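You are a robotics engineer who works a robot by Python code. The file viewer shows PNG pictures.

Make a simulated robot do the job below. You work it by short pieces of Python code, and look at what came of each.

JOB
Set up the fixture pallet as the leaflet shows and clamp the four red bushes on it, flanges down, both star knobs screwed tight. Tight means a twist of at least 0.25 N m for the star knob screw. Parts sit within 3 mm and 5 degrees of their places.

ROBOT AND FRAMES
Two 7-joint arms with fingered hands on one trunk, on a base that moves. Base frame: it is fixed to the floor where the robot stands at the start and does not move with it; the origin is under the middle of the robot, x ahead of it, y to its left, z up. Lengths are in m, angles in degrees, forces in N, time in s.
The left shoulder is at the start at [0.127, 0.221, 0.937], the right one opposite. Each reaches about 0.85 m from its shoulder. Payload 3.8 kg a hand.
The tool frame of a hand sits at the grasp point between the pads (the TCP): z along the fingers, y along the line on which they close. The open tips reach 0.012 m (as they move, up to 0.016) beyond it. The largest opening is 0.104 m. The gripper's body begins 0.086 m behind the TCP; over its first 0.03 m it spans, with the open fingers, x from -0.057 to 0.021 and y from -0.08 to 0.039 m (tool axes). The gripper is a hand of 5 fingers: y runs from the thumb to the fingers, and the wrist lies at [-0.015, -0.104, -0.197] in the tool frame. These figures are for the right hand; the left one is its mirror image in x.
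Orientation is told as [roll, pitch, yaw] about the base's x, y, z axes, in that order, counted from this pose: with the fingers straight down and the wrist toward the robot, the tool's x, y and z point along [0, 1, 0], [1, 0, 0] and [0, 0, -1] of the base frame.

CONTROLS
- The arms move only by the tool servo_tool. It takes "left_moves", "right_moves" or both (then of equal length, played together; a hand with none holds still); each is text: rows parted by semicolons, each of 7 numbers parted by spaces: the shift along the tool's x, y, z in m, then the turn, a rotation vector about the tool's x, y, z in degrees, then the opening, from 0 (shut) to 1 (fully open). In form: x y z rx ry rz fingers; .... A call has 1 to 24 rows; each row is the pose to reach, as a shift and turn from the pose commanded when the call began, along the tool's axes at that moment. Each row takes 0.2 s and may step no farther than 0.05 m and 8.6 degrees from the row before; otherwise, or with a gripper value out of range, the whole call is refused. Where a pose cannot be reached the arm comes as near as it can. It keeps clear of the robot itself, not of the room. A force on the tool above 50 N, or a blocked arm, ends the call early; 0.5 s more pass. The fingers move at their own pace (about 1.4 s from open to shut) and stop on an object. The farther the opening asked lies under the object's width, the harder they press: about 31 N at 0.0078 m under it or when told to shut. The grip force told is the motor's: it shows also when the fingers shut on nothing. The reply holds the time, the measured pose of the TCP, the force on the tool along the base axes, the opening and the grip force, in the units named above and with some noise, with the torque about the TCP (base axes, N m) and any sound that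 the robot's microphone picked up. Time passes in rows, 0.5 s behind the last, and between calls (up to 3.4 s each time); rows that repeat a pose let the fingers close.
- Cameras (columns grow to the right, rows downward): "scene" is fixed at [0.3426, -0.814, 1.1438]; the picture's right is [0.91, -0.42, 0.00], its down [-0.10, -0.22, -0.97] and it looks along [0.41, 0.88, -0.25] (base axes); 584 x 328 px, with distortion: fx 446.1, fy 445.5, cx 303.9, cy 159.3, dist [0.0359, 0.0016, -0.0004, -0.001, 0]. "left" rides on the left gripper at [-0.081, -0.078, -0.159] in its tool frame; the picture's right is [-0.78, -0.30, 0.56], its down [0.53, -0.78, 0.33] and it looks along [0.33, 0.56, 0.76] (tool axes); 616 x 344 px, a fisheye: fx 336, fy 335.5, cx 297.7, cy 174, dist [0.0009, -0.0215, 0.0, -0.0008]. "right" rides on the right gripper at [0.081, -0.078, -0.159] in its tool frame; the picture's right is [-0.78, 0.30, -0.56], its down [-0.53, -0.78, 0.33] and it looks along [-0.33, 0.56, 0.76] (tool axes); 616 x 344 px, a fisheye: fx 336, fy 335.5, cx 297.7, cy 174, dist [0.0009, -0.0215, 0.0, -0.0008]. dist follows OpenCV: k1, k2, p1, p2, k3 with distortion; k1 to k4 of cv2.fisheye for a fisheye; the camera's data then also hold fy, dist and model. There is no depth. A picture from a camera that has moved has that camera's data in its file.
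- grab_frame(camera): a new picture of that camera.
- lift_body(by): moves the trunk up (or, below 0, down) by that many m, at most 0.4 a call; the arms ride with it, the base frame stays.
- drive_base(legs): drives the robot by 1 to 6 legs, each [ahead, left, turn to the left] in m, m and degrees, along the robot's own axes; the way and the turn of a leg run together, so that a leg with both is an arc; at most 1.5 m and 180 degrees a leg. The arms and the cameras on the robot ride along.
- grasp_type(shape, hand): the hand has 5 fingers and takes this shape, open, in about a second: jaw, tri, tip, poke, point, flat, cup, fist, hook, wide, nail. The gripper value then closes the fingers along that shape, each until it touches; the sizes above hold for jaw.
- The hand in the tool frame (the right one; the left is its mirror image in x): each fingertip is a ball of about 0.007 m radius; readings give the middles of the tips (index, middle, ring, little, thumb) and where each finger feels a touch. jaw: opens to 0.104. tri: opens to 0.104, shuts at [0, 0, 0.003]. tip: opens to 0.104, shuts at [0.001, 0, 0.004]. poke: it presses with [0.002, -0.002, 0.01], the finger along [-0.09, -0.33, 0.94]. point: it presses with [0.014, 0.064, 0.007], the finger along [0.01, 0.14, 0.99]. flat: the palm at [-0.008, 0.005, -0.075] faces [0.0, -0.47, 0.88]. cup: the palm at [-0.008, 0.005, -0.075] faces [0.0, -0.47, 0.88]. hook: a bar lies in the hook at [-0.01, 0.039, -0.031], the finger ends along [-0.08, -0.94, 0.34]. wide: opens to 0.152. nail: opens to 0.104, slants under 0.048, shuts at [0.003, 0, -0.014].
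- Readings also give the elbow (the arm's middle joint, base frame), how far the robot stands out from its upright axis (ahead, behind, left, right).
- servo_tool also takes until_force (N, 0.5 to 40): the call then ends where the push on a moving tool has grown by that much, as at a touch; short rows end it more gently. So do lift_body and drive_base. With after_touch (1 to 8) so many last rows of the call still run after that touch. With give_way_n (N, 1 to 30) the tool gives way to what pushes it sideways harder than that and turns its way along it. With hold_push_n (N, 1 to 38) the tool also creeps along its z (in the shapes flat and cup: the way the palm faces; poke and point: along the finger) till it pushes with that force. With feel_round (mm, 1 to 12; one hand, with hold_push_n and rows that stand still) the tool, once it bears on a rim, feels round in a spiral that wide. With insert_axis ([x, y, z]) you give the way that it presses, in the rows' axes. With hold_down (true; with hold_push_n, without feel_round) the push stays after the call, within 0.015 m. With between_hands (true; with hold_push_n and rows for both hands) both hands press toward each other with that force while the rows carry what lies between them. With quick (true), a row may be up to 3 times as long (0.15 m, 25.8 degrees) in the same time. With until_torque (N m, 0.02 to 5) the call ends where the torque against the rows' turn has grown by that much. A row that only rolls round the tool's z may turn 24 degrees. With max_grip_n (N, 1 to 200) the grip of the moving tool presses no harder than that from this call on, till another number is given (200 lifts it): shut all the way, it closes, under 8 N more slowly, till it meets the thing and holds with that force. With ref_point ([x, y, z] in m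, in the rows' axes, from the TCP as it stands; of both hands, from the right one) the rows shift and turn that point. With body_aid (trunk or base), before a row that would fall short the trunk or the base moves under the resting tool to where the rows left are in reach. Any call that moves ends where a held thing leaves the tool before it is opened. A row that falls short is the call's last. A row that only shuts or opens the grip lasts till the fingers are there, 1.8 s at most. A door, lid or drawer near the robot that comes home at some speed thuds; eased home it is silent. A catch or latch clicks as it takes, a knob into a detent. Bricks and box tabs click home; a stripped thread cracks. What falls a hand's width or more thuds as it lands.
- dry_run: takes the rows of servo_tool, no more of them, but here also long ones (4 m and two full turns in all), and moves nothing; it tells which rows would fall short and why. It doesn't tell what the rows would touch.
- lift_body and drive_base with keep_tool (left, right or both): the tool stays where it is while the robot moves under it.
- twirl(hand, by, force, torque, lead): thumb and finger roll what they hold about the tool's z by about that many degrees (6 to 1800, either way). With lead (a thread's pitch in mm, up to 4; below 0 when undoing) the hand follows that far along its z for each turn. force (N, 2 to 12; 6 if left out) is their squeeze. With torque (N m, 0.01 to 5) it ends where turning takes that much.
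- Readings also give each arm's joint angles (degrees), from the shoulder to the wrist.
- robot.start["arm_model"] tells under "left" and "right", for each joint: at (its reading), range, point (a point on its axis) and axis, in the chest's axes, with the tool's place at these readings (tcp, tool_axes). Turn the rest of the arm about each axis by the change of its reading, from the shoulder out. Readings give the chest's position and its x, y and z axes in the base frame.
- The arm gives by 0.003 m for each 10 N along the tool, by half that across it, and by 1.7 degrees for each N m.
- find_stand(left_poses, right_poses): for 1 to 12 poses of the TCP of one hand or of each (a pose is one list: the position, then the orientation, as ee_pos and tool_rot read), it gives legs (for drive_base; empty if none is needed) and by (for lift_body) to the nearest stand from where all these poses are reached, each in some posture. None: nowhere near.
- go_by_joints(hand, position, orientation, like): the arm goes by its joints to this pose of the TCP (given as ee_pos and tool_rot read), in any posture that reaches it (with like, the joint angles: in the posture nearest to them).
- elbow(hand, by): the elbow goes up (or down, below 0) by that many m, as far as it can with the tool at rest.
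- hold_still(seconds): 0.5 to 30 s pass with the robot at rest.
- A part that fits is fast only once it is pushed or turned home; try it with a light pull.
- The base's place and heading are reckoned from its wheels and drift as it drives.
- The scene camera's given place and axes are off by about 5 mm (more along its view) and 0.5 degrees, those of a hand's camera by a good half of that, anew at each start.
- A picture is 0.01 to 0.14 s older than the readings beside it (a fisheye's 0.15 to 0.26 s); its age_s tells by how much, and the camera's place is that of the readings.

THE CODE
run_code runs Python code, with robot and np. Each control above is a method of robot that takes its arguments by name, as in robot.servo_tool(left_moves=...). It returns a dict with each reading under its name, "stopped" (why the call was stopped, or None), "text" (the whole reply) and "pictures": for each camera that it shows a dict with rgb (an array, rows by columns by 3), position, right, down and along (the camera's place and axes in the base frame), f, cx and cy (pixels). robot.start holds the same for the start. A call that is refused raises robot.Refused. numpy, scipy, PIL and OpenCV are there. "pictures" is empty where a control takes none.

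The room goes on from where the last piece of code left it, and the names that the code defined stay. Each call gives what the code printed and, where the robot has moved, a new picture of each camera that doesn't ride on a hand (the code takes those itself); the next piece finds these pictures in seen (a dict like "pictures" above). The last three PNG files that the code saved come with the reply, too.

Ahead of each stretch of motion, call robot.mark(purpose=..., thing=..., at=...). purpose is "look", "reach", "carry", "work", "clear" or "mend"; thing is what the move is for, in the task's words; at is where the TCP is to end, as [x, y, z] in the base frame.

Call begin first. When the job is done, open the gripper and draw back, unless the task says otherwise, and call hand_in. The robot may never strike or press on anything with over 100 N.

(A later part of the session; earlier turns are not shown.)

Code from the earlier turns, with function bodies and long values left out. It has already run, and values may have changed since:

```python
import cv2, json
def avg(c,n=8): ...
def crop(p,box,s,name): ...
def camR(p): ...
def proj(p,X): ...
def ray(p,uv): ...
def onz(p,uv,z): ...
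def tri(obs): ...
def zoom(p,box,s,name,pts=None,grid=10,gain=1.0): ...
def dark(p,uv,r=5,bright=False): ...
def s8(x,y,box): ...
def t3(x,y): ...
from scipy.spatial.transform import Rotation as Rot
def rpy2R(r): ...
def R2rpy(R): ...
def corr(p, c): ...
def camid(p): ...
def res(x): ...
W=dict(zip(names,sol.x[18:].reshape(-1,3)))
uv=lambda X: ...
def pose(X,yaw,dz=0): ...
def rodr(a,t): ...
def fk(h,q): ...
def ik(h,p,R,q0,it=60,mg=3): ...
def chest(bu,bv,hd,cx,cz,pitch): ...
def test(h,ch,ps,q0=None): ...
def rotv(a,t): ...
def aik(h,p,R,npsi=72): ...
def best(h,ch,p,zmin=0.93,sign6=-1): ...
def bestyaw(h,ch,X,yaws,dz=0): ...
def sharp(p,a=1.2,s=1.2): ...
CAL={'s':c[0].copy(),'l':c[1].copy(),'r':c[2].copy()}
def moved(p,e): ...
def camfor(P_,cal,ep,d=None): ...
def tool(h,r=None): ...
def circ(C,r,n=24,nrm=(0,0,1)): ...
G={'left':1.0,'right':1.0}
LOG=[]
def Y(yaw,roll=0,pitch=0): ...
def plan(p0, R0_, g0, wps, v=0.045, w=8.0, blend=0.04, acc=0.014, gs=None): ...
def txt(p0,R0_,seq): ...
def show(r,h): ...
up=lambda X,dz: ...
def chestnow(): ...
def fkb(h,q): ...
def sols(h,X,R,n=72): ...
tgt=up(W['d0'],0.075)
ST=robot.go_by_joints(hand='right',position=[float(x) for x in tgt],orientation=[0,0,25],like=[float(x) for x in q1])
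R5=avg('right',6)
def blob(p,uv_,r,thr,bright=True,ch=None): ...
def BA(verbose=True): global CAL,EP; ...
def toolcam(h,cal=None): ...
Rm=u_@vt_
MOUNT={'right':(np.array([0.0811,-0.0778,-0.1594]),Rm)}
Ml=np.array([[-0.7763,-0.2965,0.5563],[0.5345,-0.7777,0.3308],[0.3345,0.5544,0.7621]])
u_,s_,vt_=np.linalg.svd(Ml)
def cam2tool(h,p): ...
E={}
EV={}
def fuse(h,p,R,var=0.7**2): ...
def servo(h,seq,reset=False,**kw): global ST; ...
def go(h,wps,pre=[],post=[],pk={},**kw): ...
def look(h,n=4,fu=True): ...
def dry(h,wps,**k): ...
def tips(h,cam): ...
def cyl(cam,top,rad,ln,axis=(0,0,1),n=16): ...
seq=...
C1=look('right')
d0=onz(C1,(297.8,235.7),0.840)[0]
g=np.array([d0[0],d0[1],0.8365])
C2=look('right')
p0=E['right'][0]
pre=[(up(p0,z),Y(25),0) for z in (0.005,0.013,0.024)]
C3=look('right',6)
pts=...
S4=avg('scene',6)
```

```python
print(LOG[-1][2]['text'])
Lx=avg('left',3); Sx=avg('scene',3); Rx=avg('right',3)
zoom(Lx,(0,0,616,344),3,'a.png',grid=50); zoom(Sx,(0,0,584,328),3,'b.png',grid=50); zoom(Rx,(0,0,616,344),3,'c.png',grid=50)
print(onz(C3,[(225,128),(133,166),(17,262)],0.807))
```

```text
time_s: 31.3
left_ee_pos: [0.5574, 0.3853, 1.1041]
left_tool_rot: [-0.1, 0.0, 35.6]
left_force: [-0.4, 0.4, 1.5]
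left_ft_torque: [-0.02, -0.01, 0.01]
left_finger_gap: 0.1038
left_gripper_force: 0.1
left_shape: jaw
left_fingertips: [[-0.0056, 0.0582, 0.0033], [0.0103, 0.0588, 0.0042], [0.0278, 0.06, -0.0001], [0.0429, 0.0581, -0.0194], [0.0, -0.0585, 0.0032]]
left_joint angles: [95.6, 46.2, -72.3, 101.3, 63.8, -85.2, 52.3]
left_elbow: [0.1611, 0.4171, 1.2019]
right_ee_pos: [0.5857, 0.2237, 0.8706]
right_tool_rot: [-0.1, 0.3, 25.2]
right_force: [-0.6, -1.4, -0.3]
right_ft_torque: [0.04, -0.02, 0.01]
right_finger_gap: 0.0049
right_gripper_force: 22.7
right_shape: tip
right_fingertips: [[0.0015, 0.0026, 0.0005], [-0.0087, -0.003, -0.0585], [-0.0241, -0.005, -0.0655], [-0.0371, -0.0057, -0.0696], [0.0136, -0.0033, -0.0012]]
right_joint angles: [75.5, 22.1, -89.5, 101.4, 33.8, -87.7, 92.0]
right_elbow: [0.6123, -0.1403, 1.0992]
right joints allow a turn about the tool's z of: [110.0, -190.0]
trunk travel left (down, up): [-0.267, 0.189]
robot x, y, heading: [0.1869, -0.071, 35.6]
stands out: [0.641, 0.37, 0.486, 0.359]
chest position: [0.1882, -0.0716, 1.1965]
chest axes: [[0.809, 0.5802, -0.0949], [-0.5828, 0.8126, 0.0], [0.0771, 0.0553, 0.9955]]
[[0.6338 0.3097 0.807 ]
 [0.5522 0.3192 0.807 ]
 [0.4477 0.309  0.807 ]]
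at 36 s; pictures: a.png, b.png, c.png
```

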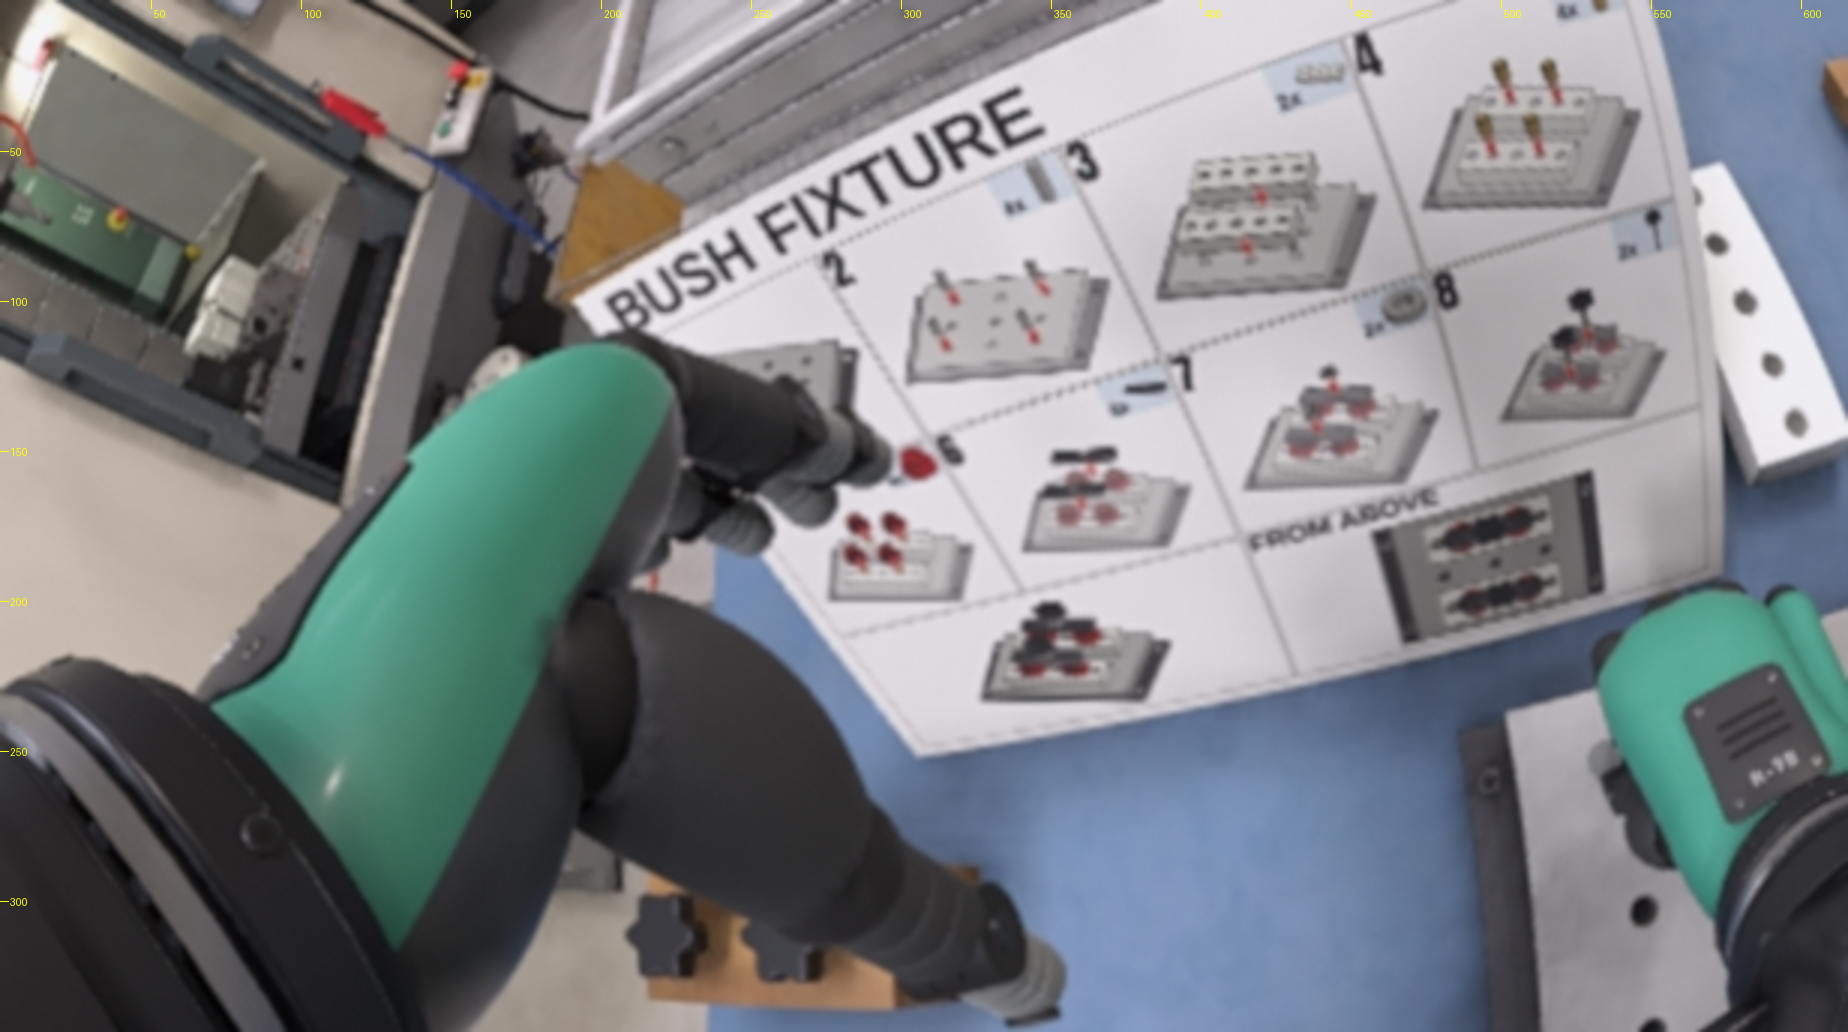

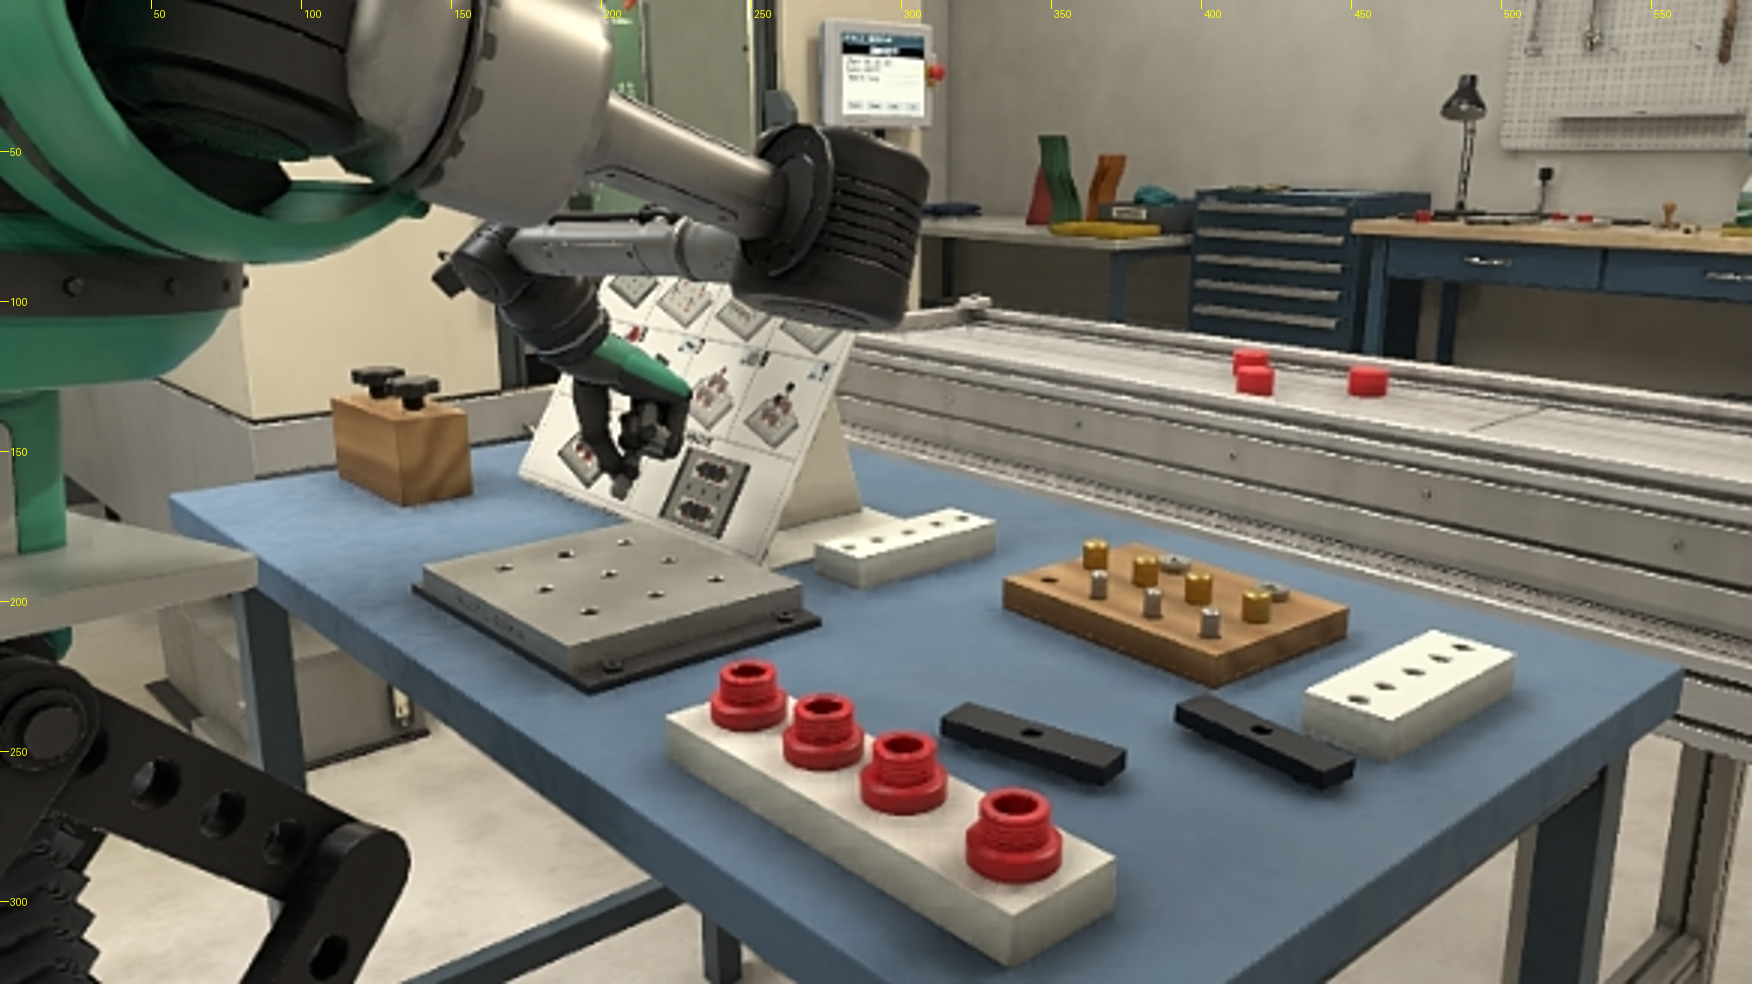

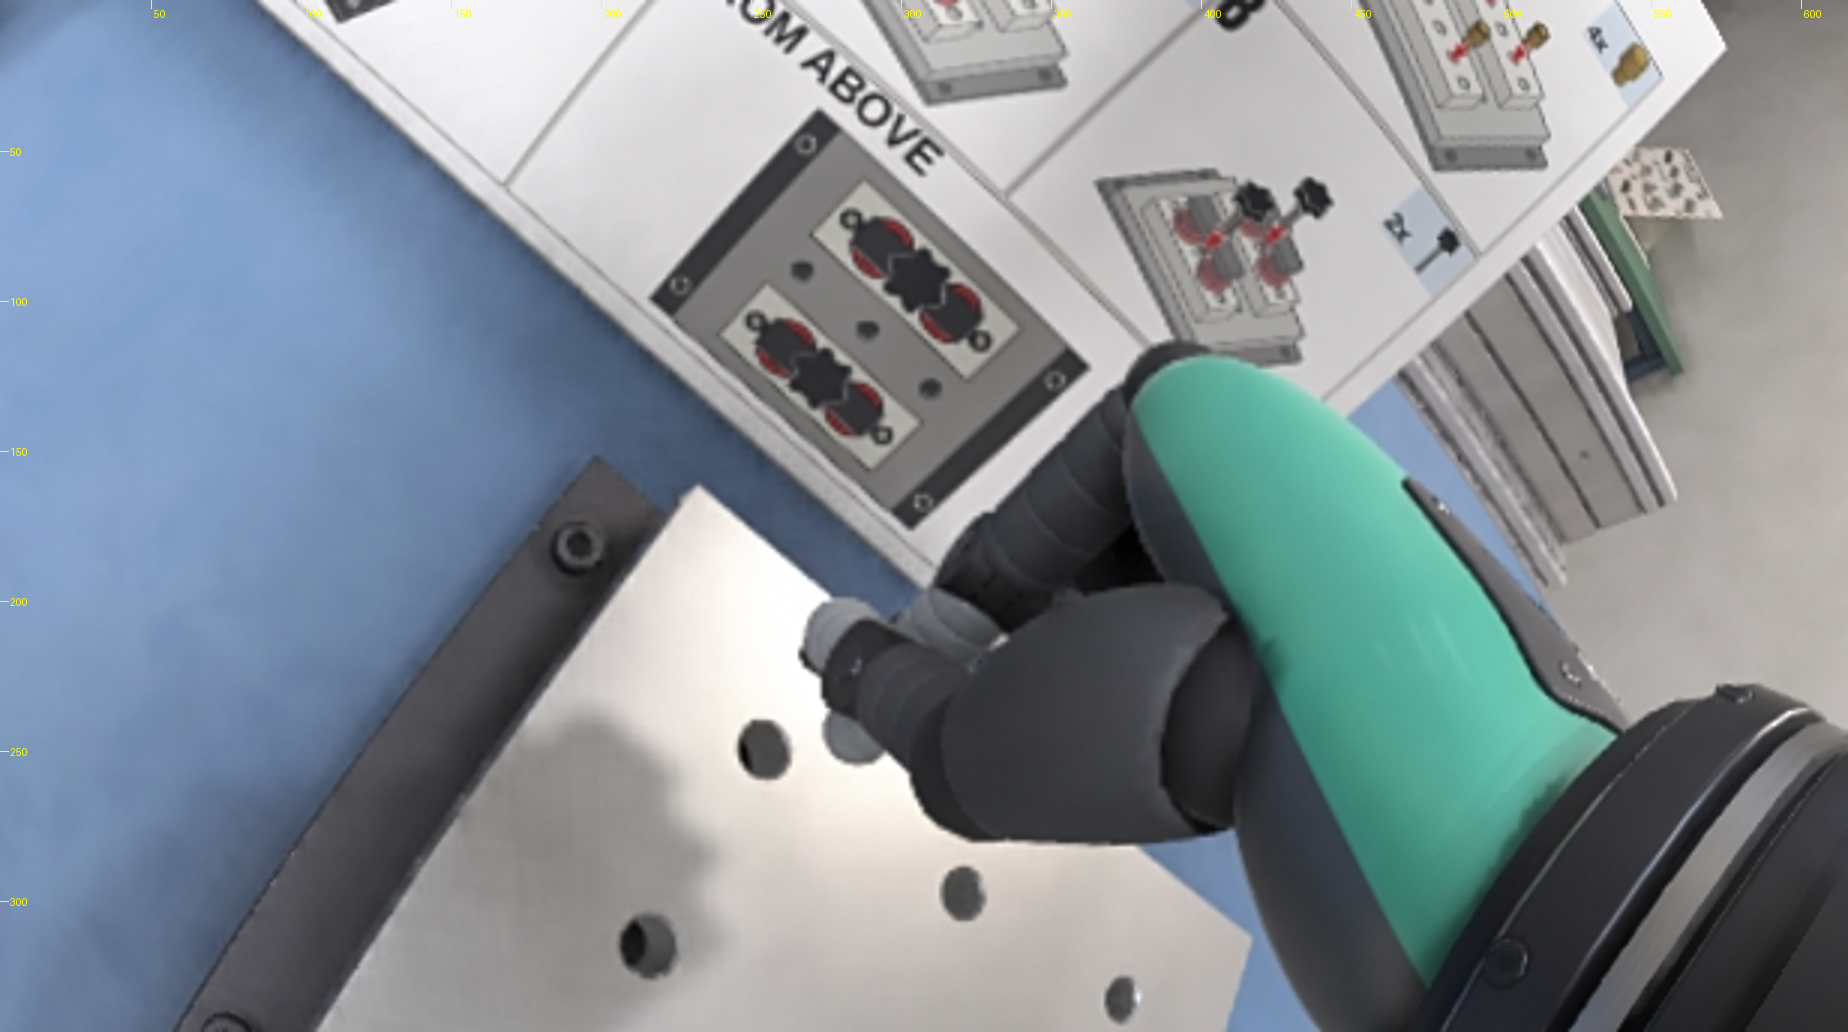

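```python
for h in ('left','right'):
  for z in (0.012,0.03,0.05,0.08):
    for o_ in ([0,0,0],[0,-28,0],[0,28,0]):
        r_=robot.find_stand(**{h+'_poses':[[0.15,0.45,z]+o_]}); print(h,z,o_,r_['text'].replace('\n',' '))
print(R2rpy(Y(0,0,28)),Y(0,0,28)@np.array([-0.015,-0.104,-0.197]))
zoom(Sx,(0,140,220,328),7,'a.png',gain=1.2)
```

```text
left 0.012 [0, 0, 0] legs: None by: None
left 0.012 [0, -28, 0] legs: None by: None
left 0.012 [0, 28, 0] legs: None by: None
left 0.03 [0, 0, 0] legs: None by: None
left 0.03 [0, -28, 0] legs: None by: None
left 0.03 [0, 28, 0] legs: None by: None
left 0.05 [0, 0, 0] legs: None by: None
left 0.05 [0, -28, 0] legs: None by: None
left 0.05 [0, 28, 0] legs: None by: None
left 0.08 [0, 0, 0] legs: None by: None
left 0.08 [0, -28, 0] legs: None by: None
left 0.08 [0, 28, 0] legs: None by: None
right 0.012 [0, 0, 0] legs: None by: None
right 0.012 [0, -28, 0] legs: None by: None
right 0.012 [0, 28, 0] legs: None by: None
right 0.03 [0, 0, 0] legs: None by: None
right 0.03 [0, -28, 0] legs: None by: None
right 0.03 [0, 28, 0] legs: None by: None
right 0.05 [0, 0, 0] legs: None by: None
right 0.05 [0, -28, 0] legs: None by: None
right 0.05 [0, 28, 0] legs: None by: None
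right 0.08 [0, 0, 0] legs: None by: None
right 0.08 [0, -28, 0] legs: None by: None
right 0.08 [0, 28, 0] legs: None by: None
[ 0. 28.  0.] [ 0.0007 -0.015   0.2228]
at 36 s; pictures: scene, a.png
```

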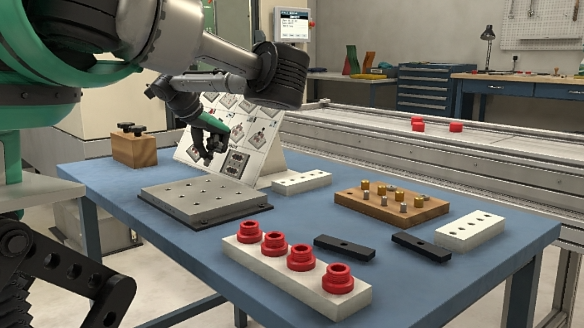

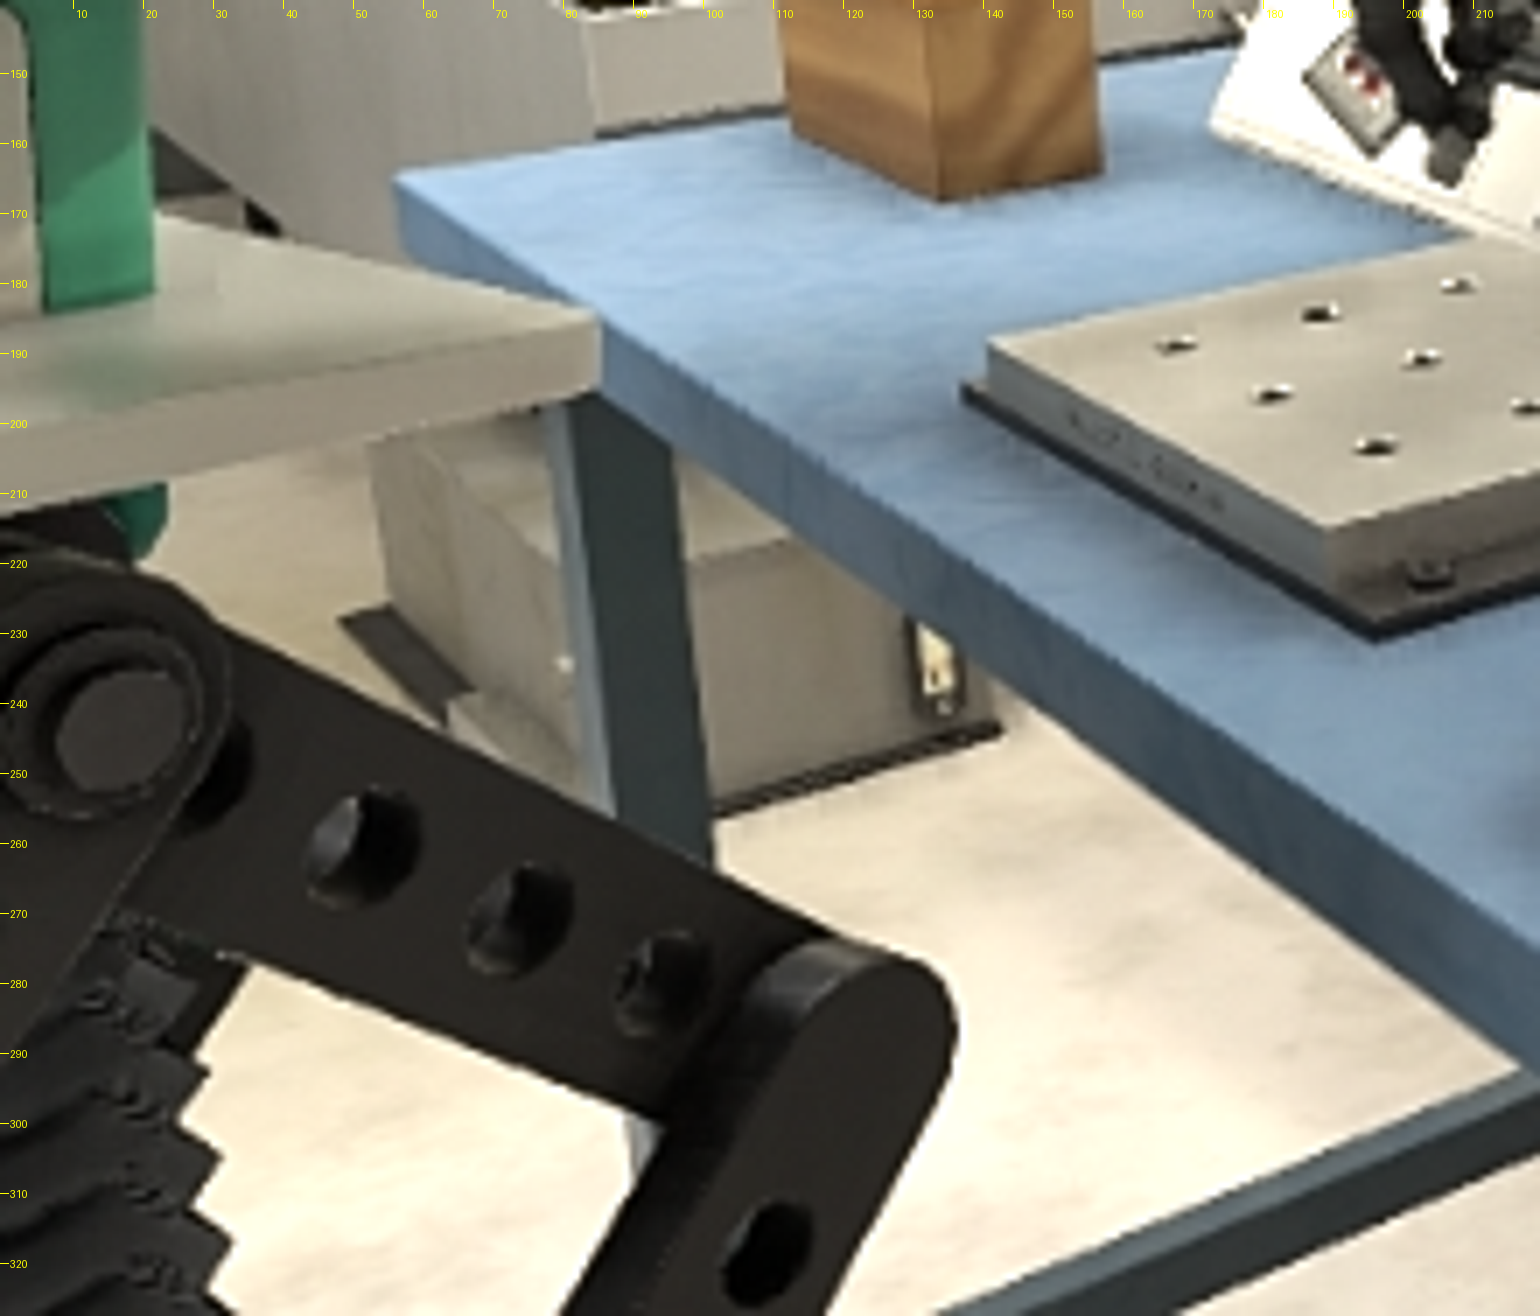

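```python
for z in (0.09,0.11,0.14,0.18,0.25):
    for o_ in ([0,28,36],[0,15,36],[10,20,36]):
        r_=robot.find_stand(left_poses=[[0.1,0.35,z]+o_]); print(z,o_,r_['text'].replace('\n',' '))
fuse('left',*tool('left')); fuse('left',*cam2tool('left',Lx))
def posefor(h,C,along,right):
    a=np.array(along,float); a/=np.linalg.norm(a); r_=np.array(right,float); r_-=a*(r_@a); r_/=np.linalg.norm(r_)
    R=np.array([r_,np.cross(a,r_),a]).T@MOUNT[h][1]; return np.array(C)-R@MOUNT[h][0],R
for C,al,ri in [((0.2,0.45,1.15),(0.15,0,-1),(-1,0,0)),((0.15,0.5,1.15),(0.2,0.1,-1),(-1,-0.5,0)),((0.12,0.55,1.1),(0.1,0.1,-1),(-0.6,-1,0))]:
    pL,RL=posefor('left',C,al,ri); print(pL,R2rpy(RL)); dry('left',[(pL,RL,None)])
```

```text
0.09 [0, 28, 36] legs: None by: None
0.09 [0, 15, 36] legs: None by: None
0.09 [10, 20, 36] legs: None by: None
0.11 [0, 28, 36] legs: None by: None
0.11 [0, 15, 36] legs: None by: None
0.11 [10, 20, 36] legs: None by: None
0.14 [0, 28, 36] legs: None by: None
0.14 [0, 15, 36] legs: None by: None
0.14 [10, 20, 36] legs: None by: None
0.18 [0, 28, 36] legs: [[0.0, 0.075, 0.0]] by: -0.2
0.18 [0, 15, 36] legs: [[0.0, 0.075, 0.0]] by: -0.2
0.18 [10, 20, 36] legs: [[0.0, 0.075, 0.0]] by: -0.2
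0.25 [0, 28, 36] legs: [[0.0, 0.075, 0.0]] by: -0.2
0.25 [0, 15, 36] legs: [[0.0, 0.075, 0.0]] by: -0.2
0.25 [10, 20, 36] legs: [[0.0, 0.075, 0.0]] by: -0.2
[0.2258 0.4856 0.96  ] [-14.4624  30.2744 -64.2251]
15 every row is in reach
[0.1692 0.5494 0.9623] [-10.2905  28.4369 -35.614 ]
13 every row is in reach
[0.1071 0.585  0.9086] [-16.18    28.8084  -6.0483]
15 every row is in reach
at 36 s; pictures: scene
```

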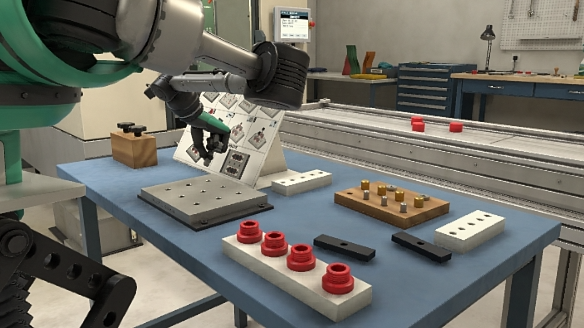

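```python
pL,RL=posefor('left',(0.2,0.45,1.17),(0.12,0,-1),(-1,0,0))
robot.mark(purpose="mend",thing="the fallen steel dowel pin (look for it)",at=[float(x) for x in pL])
go('left',[(pL,RL,None)])
L6=look('left',8); zoom(L6,(0,0,616,344),3,'a.png',grid=50)
```

```text
t 36.6 left [0.5575 0.3846 1.1047] [-0.1, -0.3, 35.7] F [0.2, -0.4, -0.2] T [0.0, 0.0, 0.06] gap 0.1038 grip 0.1 q [95.4, 46.2, -72.1, 101.6, 63.5, -85.1, 52.5] stopped: stopped in row 2 (right hand): the held thing left the tool; the commanded pose is now the measured one
    left joints allow a turn about the tool's z of: [130.0, -120.0]
    stopped in row 2 (right hand): the held thing left the tool; the commanded pose is now the measured one
    meas-aim mm [ 337.3 -101.   125.4] deg [  8.25 -38.31  93.07]
at 37 s; pictures: scene, a.png
```

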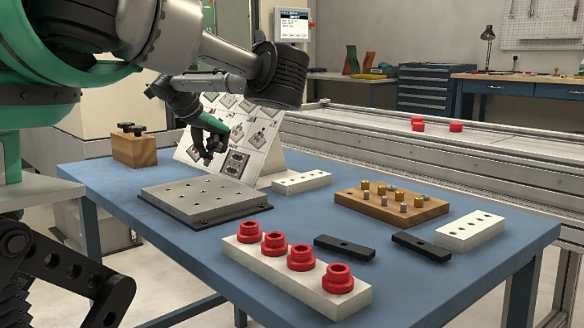

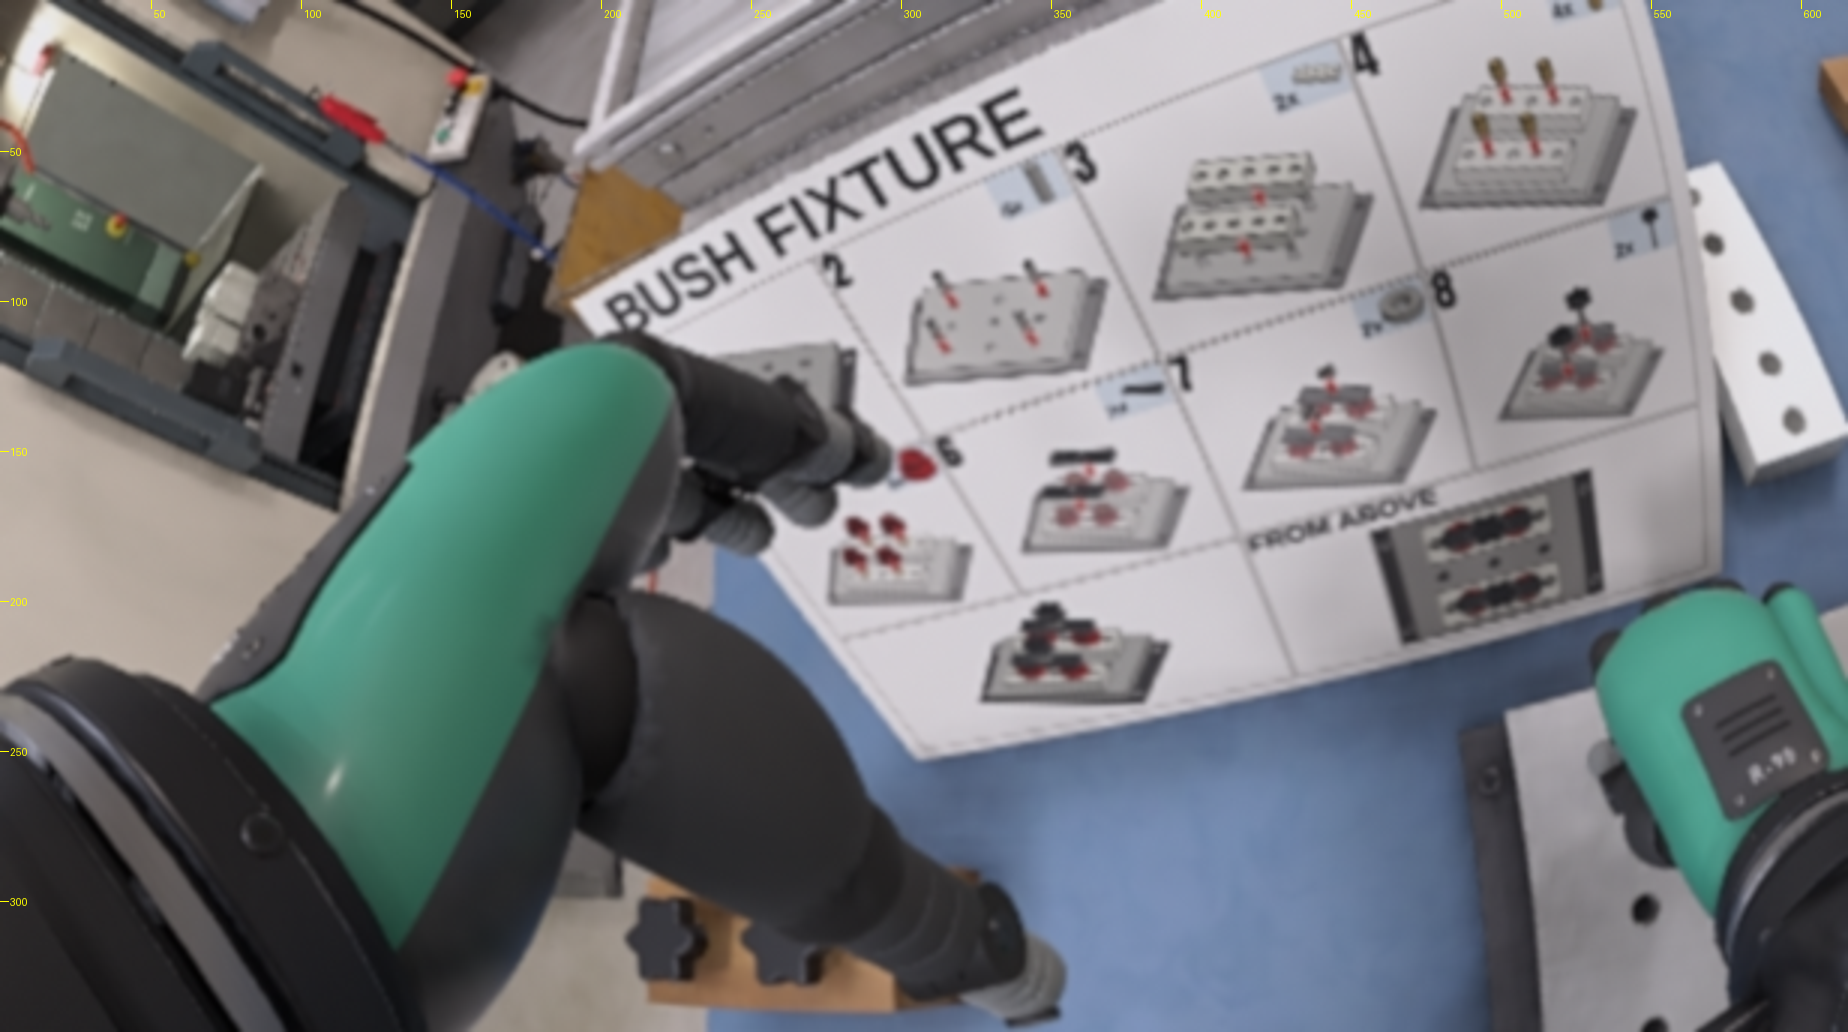

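```python
EV['right']=None; fuse('right',*tool('right'))
def servo2(sl,sr,**kw):
    global ST
    n=max(len(sl),len(sr)); sl=list(sl)+[sl[-1]]*(n-len(sl)); sr=list(sr)+[sr[-1]]*(n-len(sr))
    r=robot.servo_tool(left_moves=txt(*E['left'],sl),right_moves=txt(*E['right'],sr),**kw); ST=r
    for h,s in (('left',sl),('right',sr)):
        G[h]=s[-1][2]; show(r,h); pm,Rm_=tool(h)
        if r['stopped'] or 'hold_push_n' in kw or np.linalg.norm(pm-s[-1][0])>0.003: EV[h]=None
        else: EV[h]+=0.3; E[h]=(np.array(s[-1][0]),s[-1][1])
        fuse(h,pm,Rm_)
    return r
servo2(plan(*E['left'],1.0,[(pL,RL,None)]),[(E['right'][0],E['right'][1],0.35)])
L6=look('left',8); zoom(L6,(0,0,616,344),3,'a.png',grid=50)
```

```text
t 40.1 left [0.2189 0.4873 0.9809] [-16.9, 30.9, -65.1] F [-0.4, -0.5, 0.0] T [-0.02, 0.04, -0.01] gap 0.1038 grip 0.0 q [76.9, 82.9, -70.0, 104.3, 97.7, -104.0, -69.1] stopped: None
    left joints allow a turn about the tool's z of: [80.0, -140.0]
    right joints allow a turn about the tool's z of: [110.0, -190.0]
t 40.1 right [0.5858 0.2237 0.8711] [-0.1, 0.3, 25.2] F [-0.8, 0.3, 0.1] T [-0.01, -0.01, -0.01] gap 0.0361 grip 0.1 q [75.6, 22.2, -89.5, 101.4, 33.8, -87.7, 92.0] stopped: None
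    left joints allow a turn about the tool's z of: [80.0, -140.0]
    right joints allow a turn about the tool's z of: [110.0, -190.0]
at 40 s; pictures: scene, a.png
```

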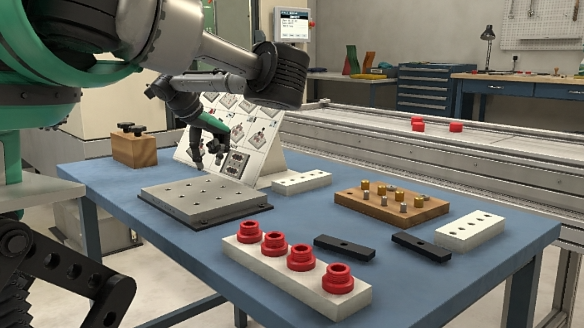

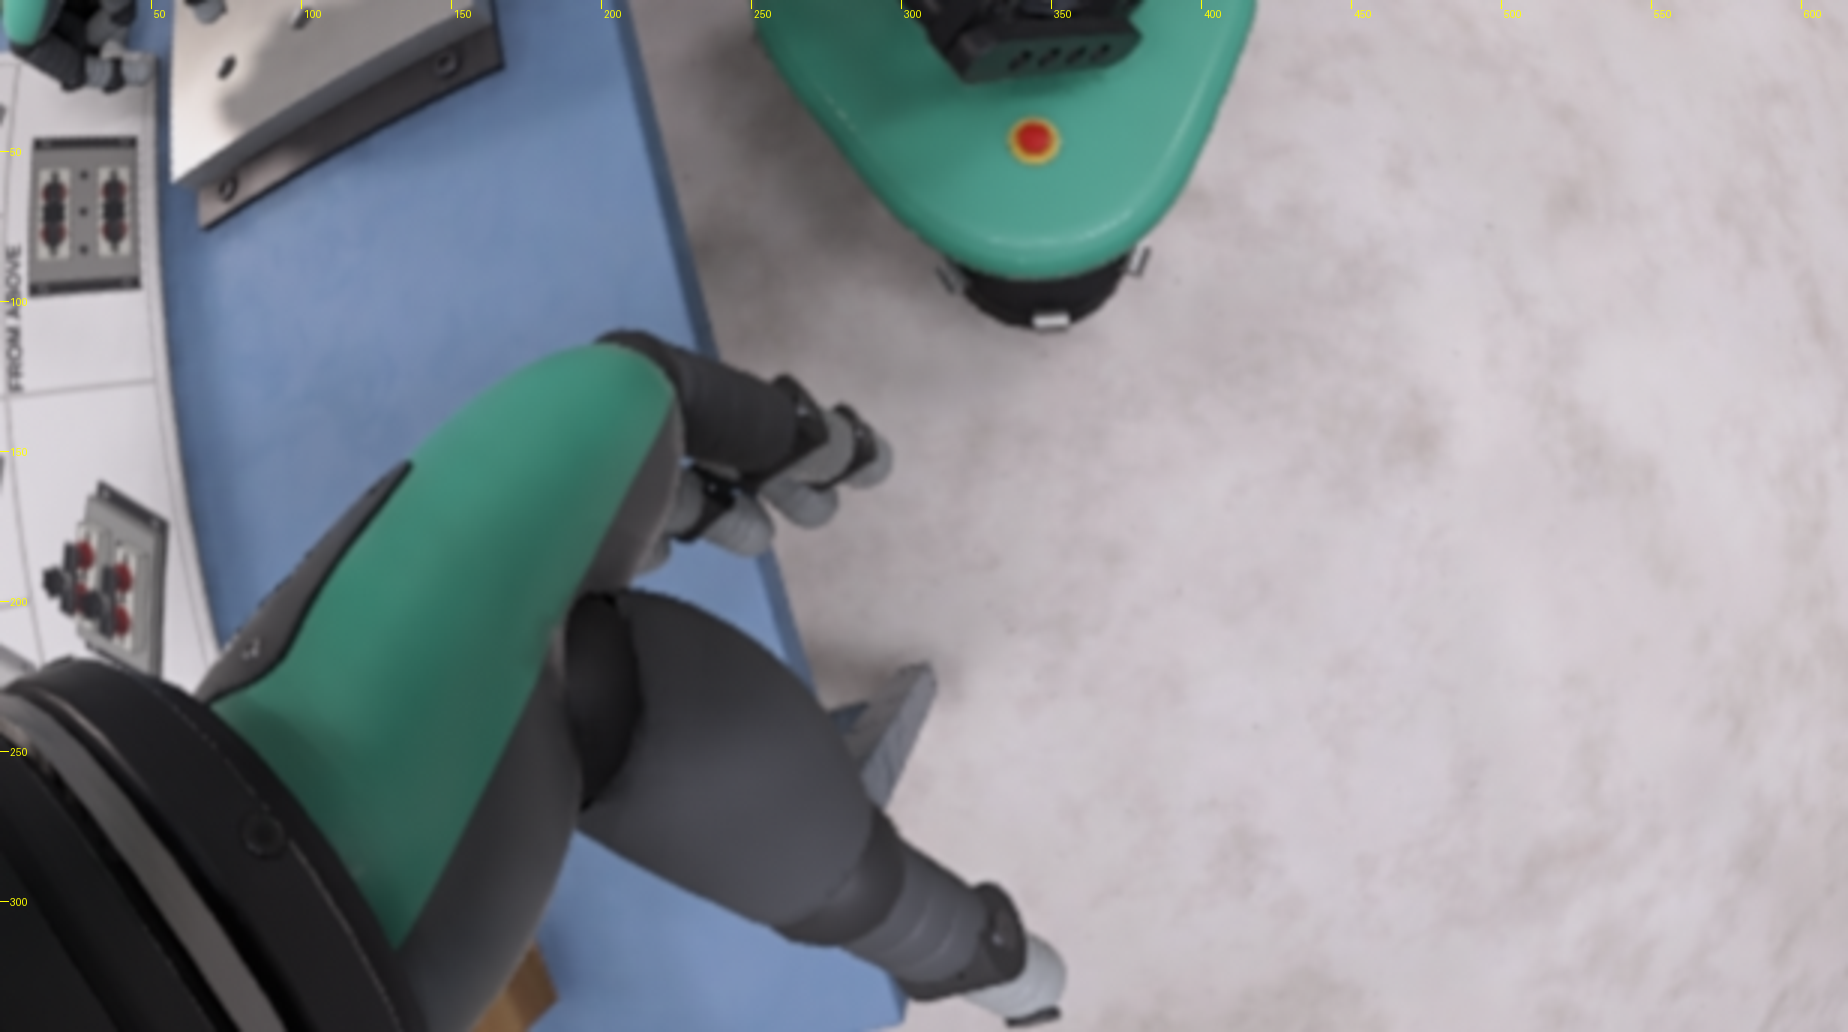

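```python
L6=look('left',20,fu=False)
def hp(p,k=4,s=6):
    q=dict(p); q['rgb']=128+k*(p['rgb']-cv2.GaussianBlur(p['rgb'],(0,0),s)); return q
zoom(hp(L6,5),(200,0,616,344),4,'a.png',grid=50)
d=dict(C3); d['rgb']=128+5*(C3['rgb']-Rx['rgb']); zoom(d,(0,80,330,344),5,'b.png',grid=50)
print(onz(L6,[(616,0),(616,344),(400,0),(400,344),(300,100),(349,108),(310,222)],0.0))
```

```text
[[-1.4347 -0.5212  0.    ]
 [-1.4214  1.3745  0.    ]
 [-0.0599 -0.2235  0.    ]
 [-0.0635  1.1033  0.    ]
 [ 0.3279  0.1873  0.    ]
 [ 0.1542  0.2181  0.    ]
 [ 0.2905  0.6205  0.    ]]
at 40 s; pictures: a.png, b.png
```

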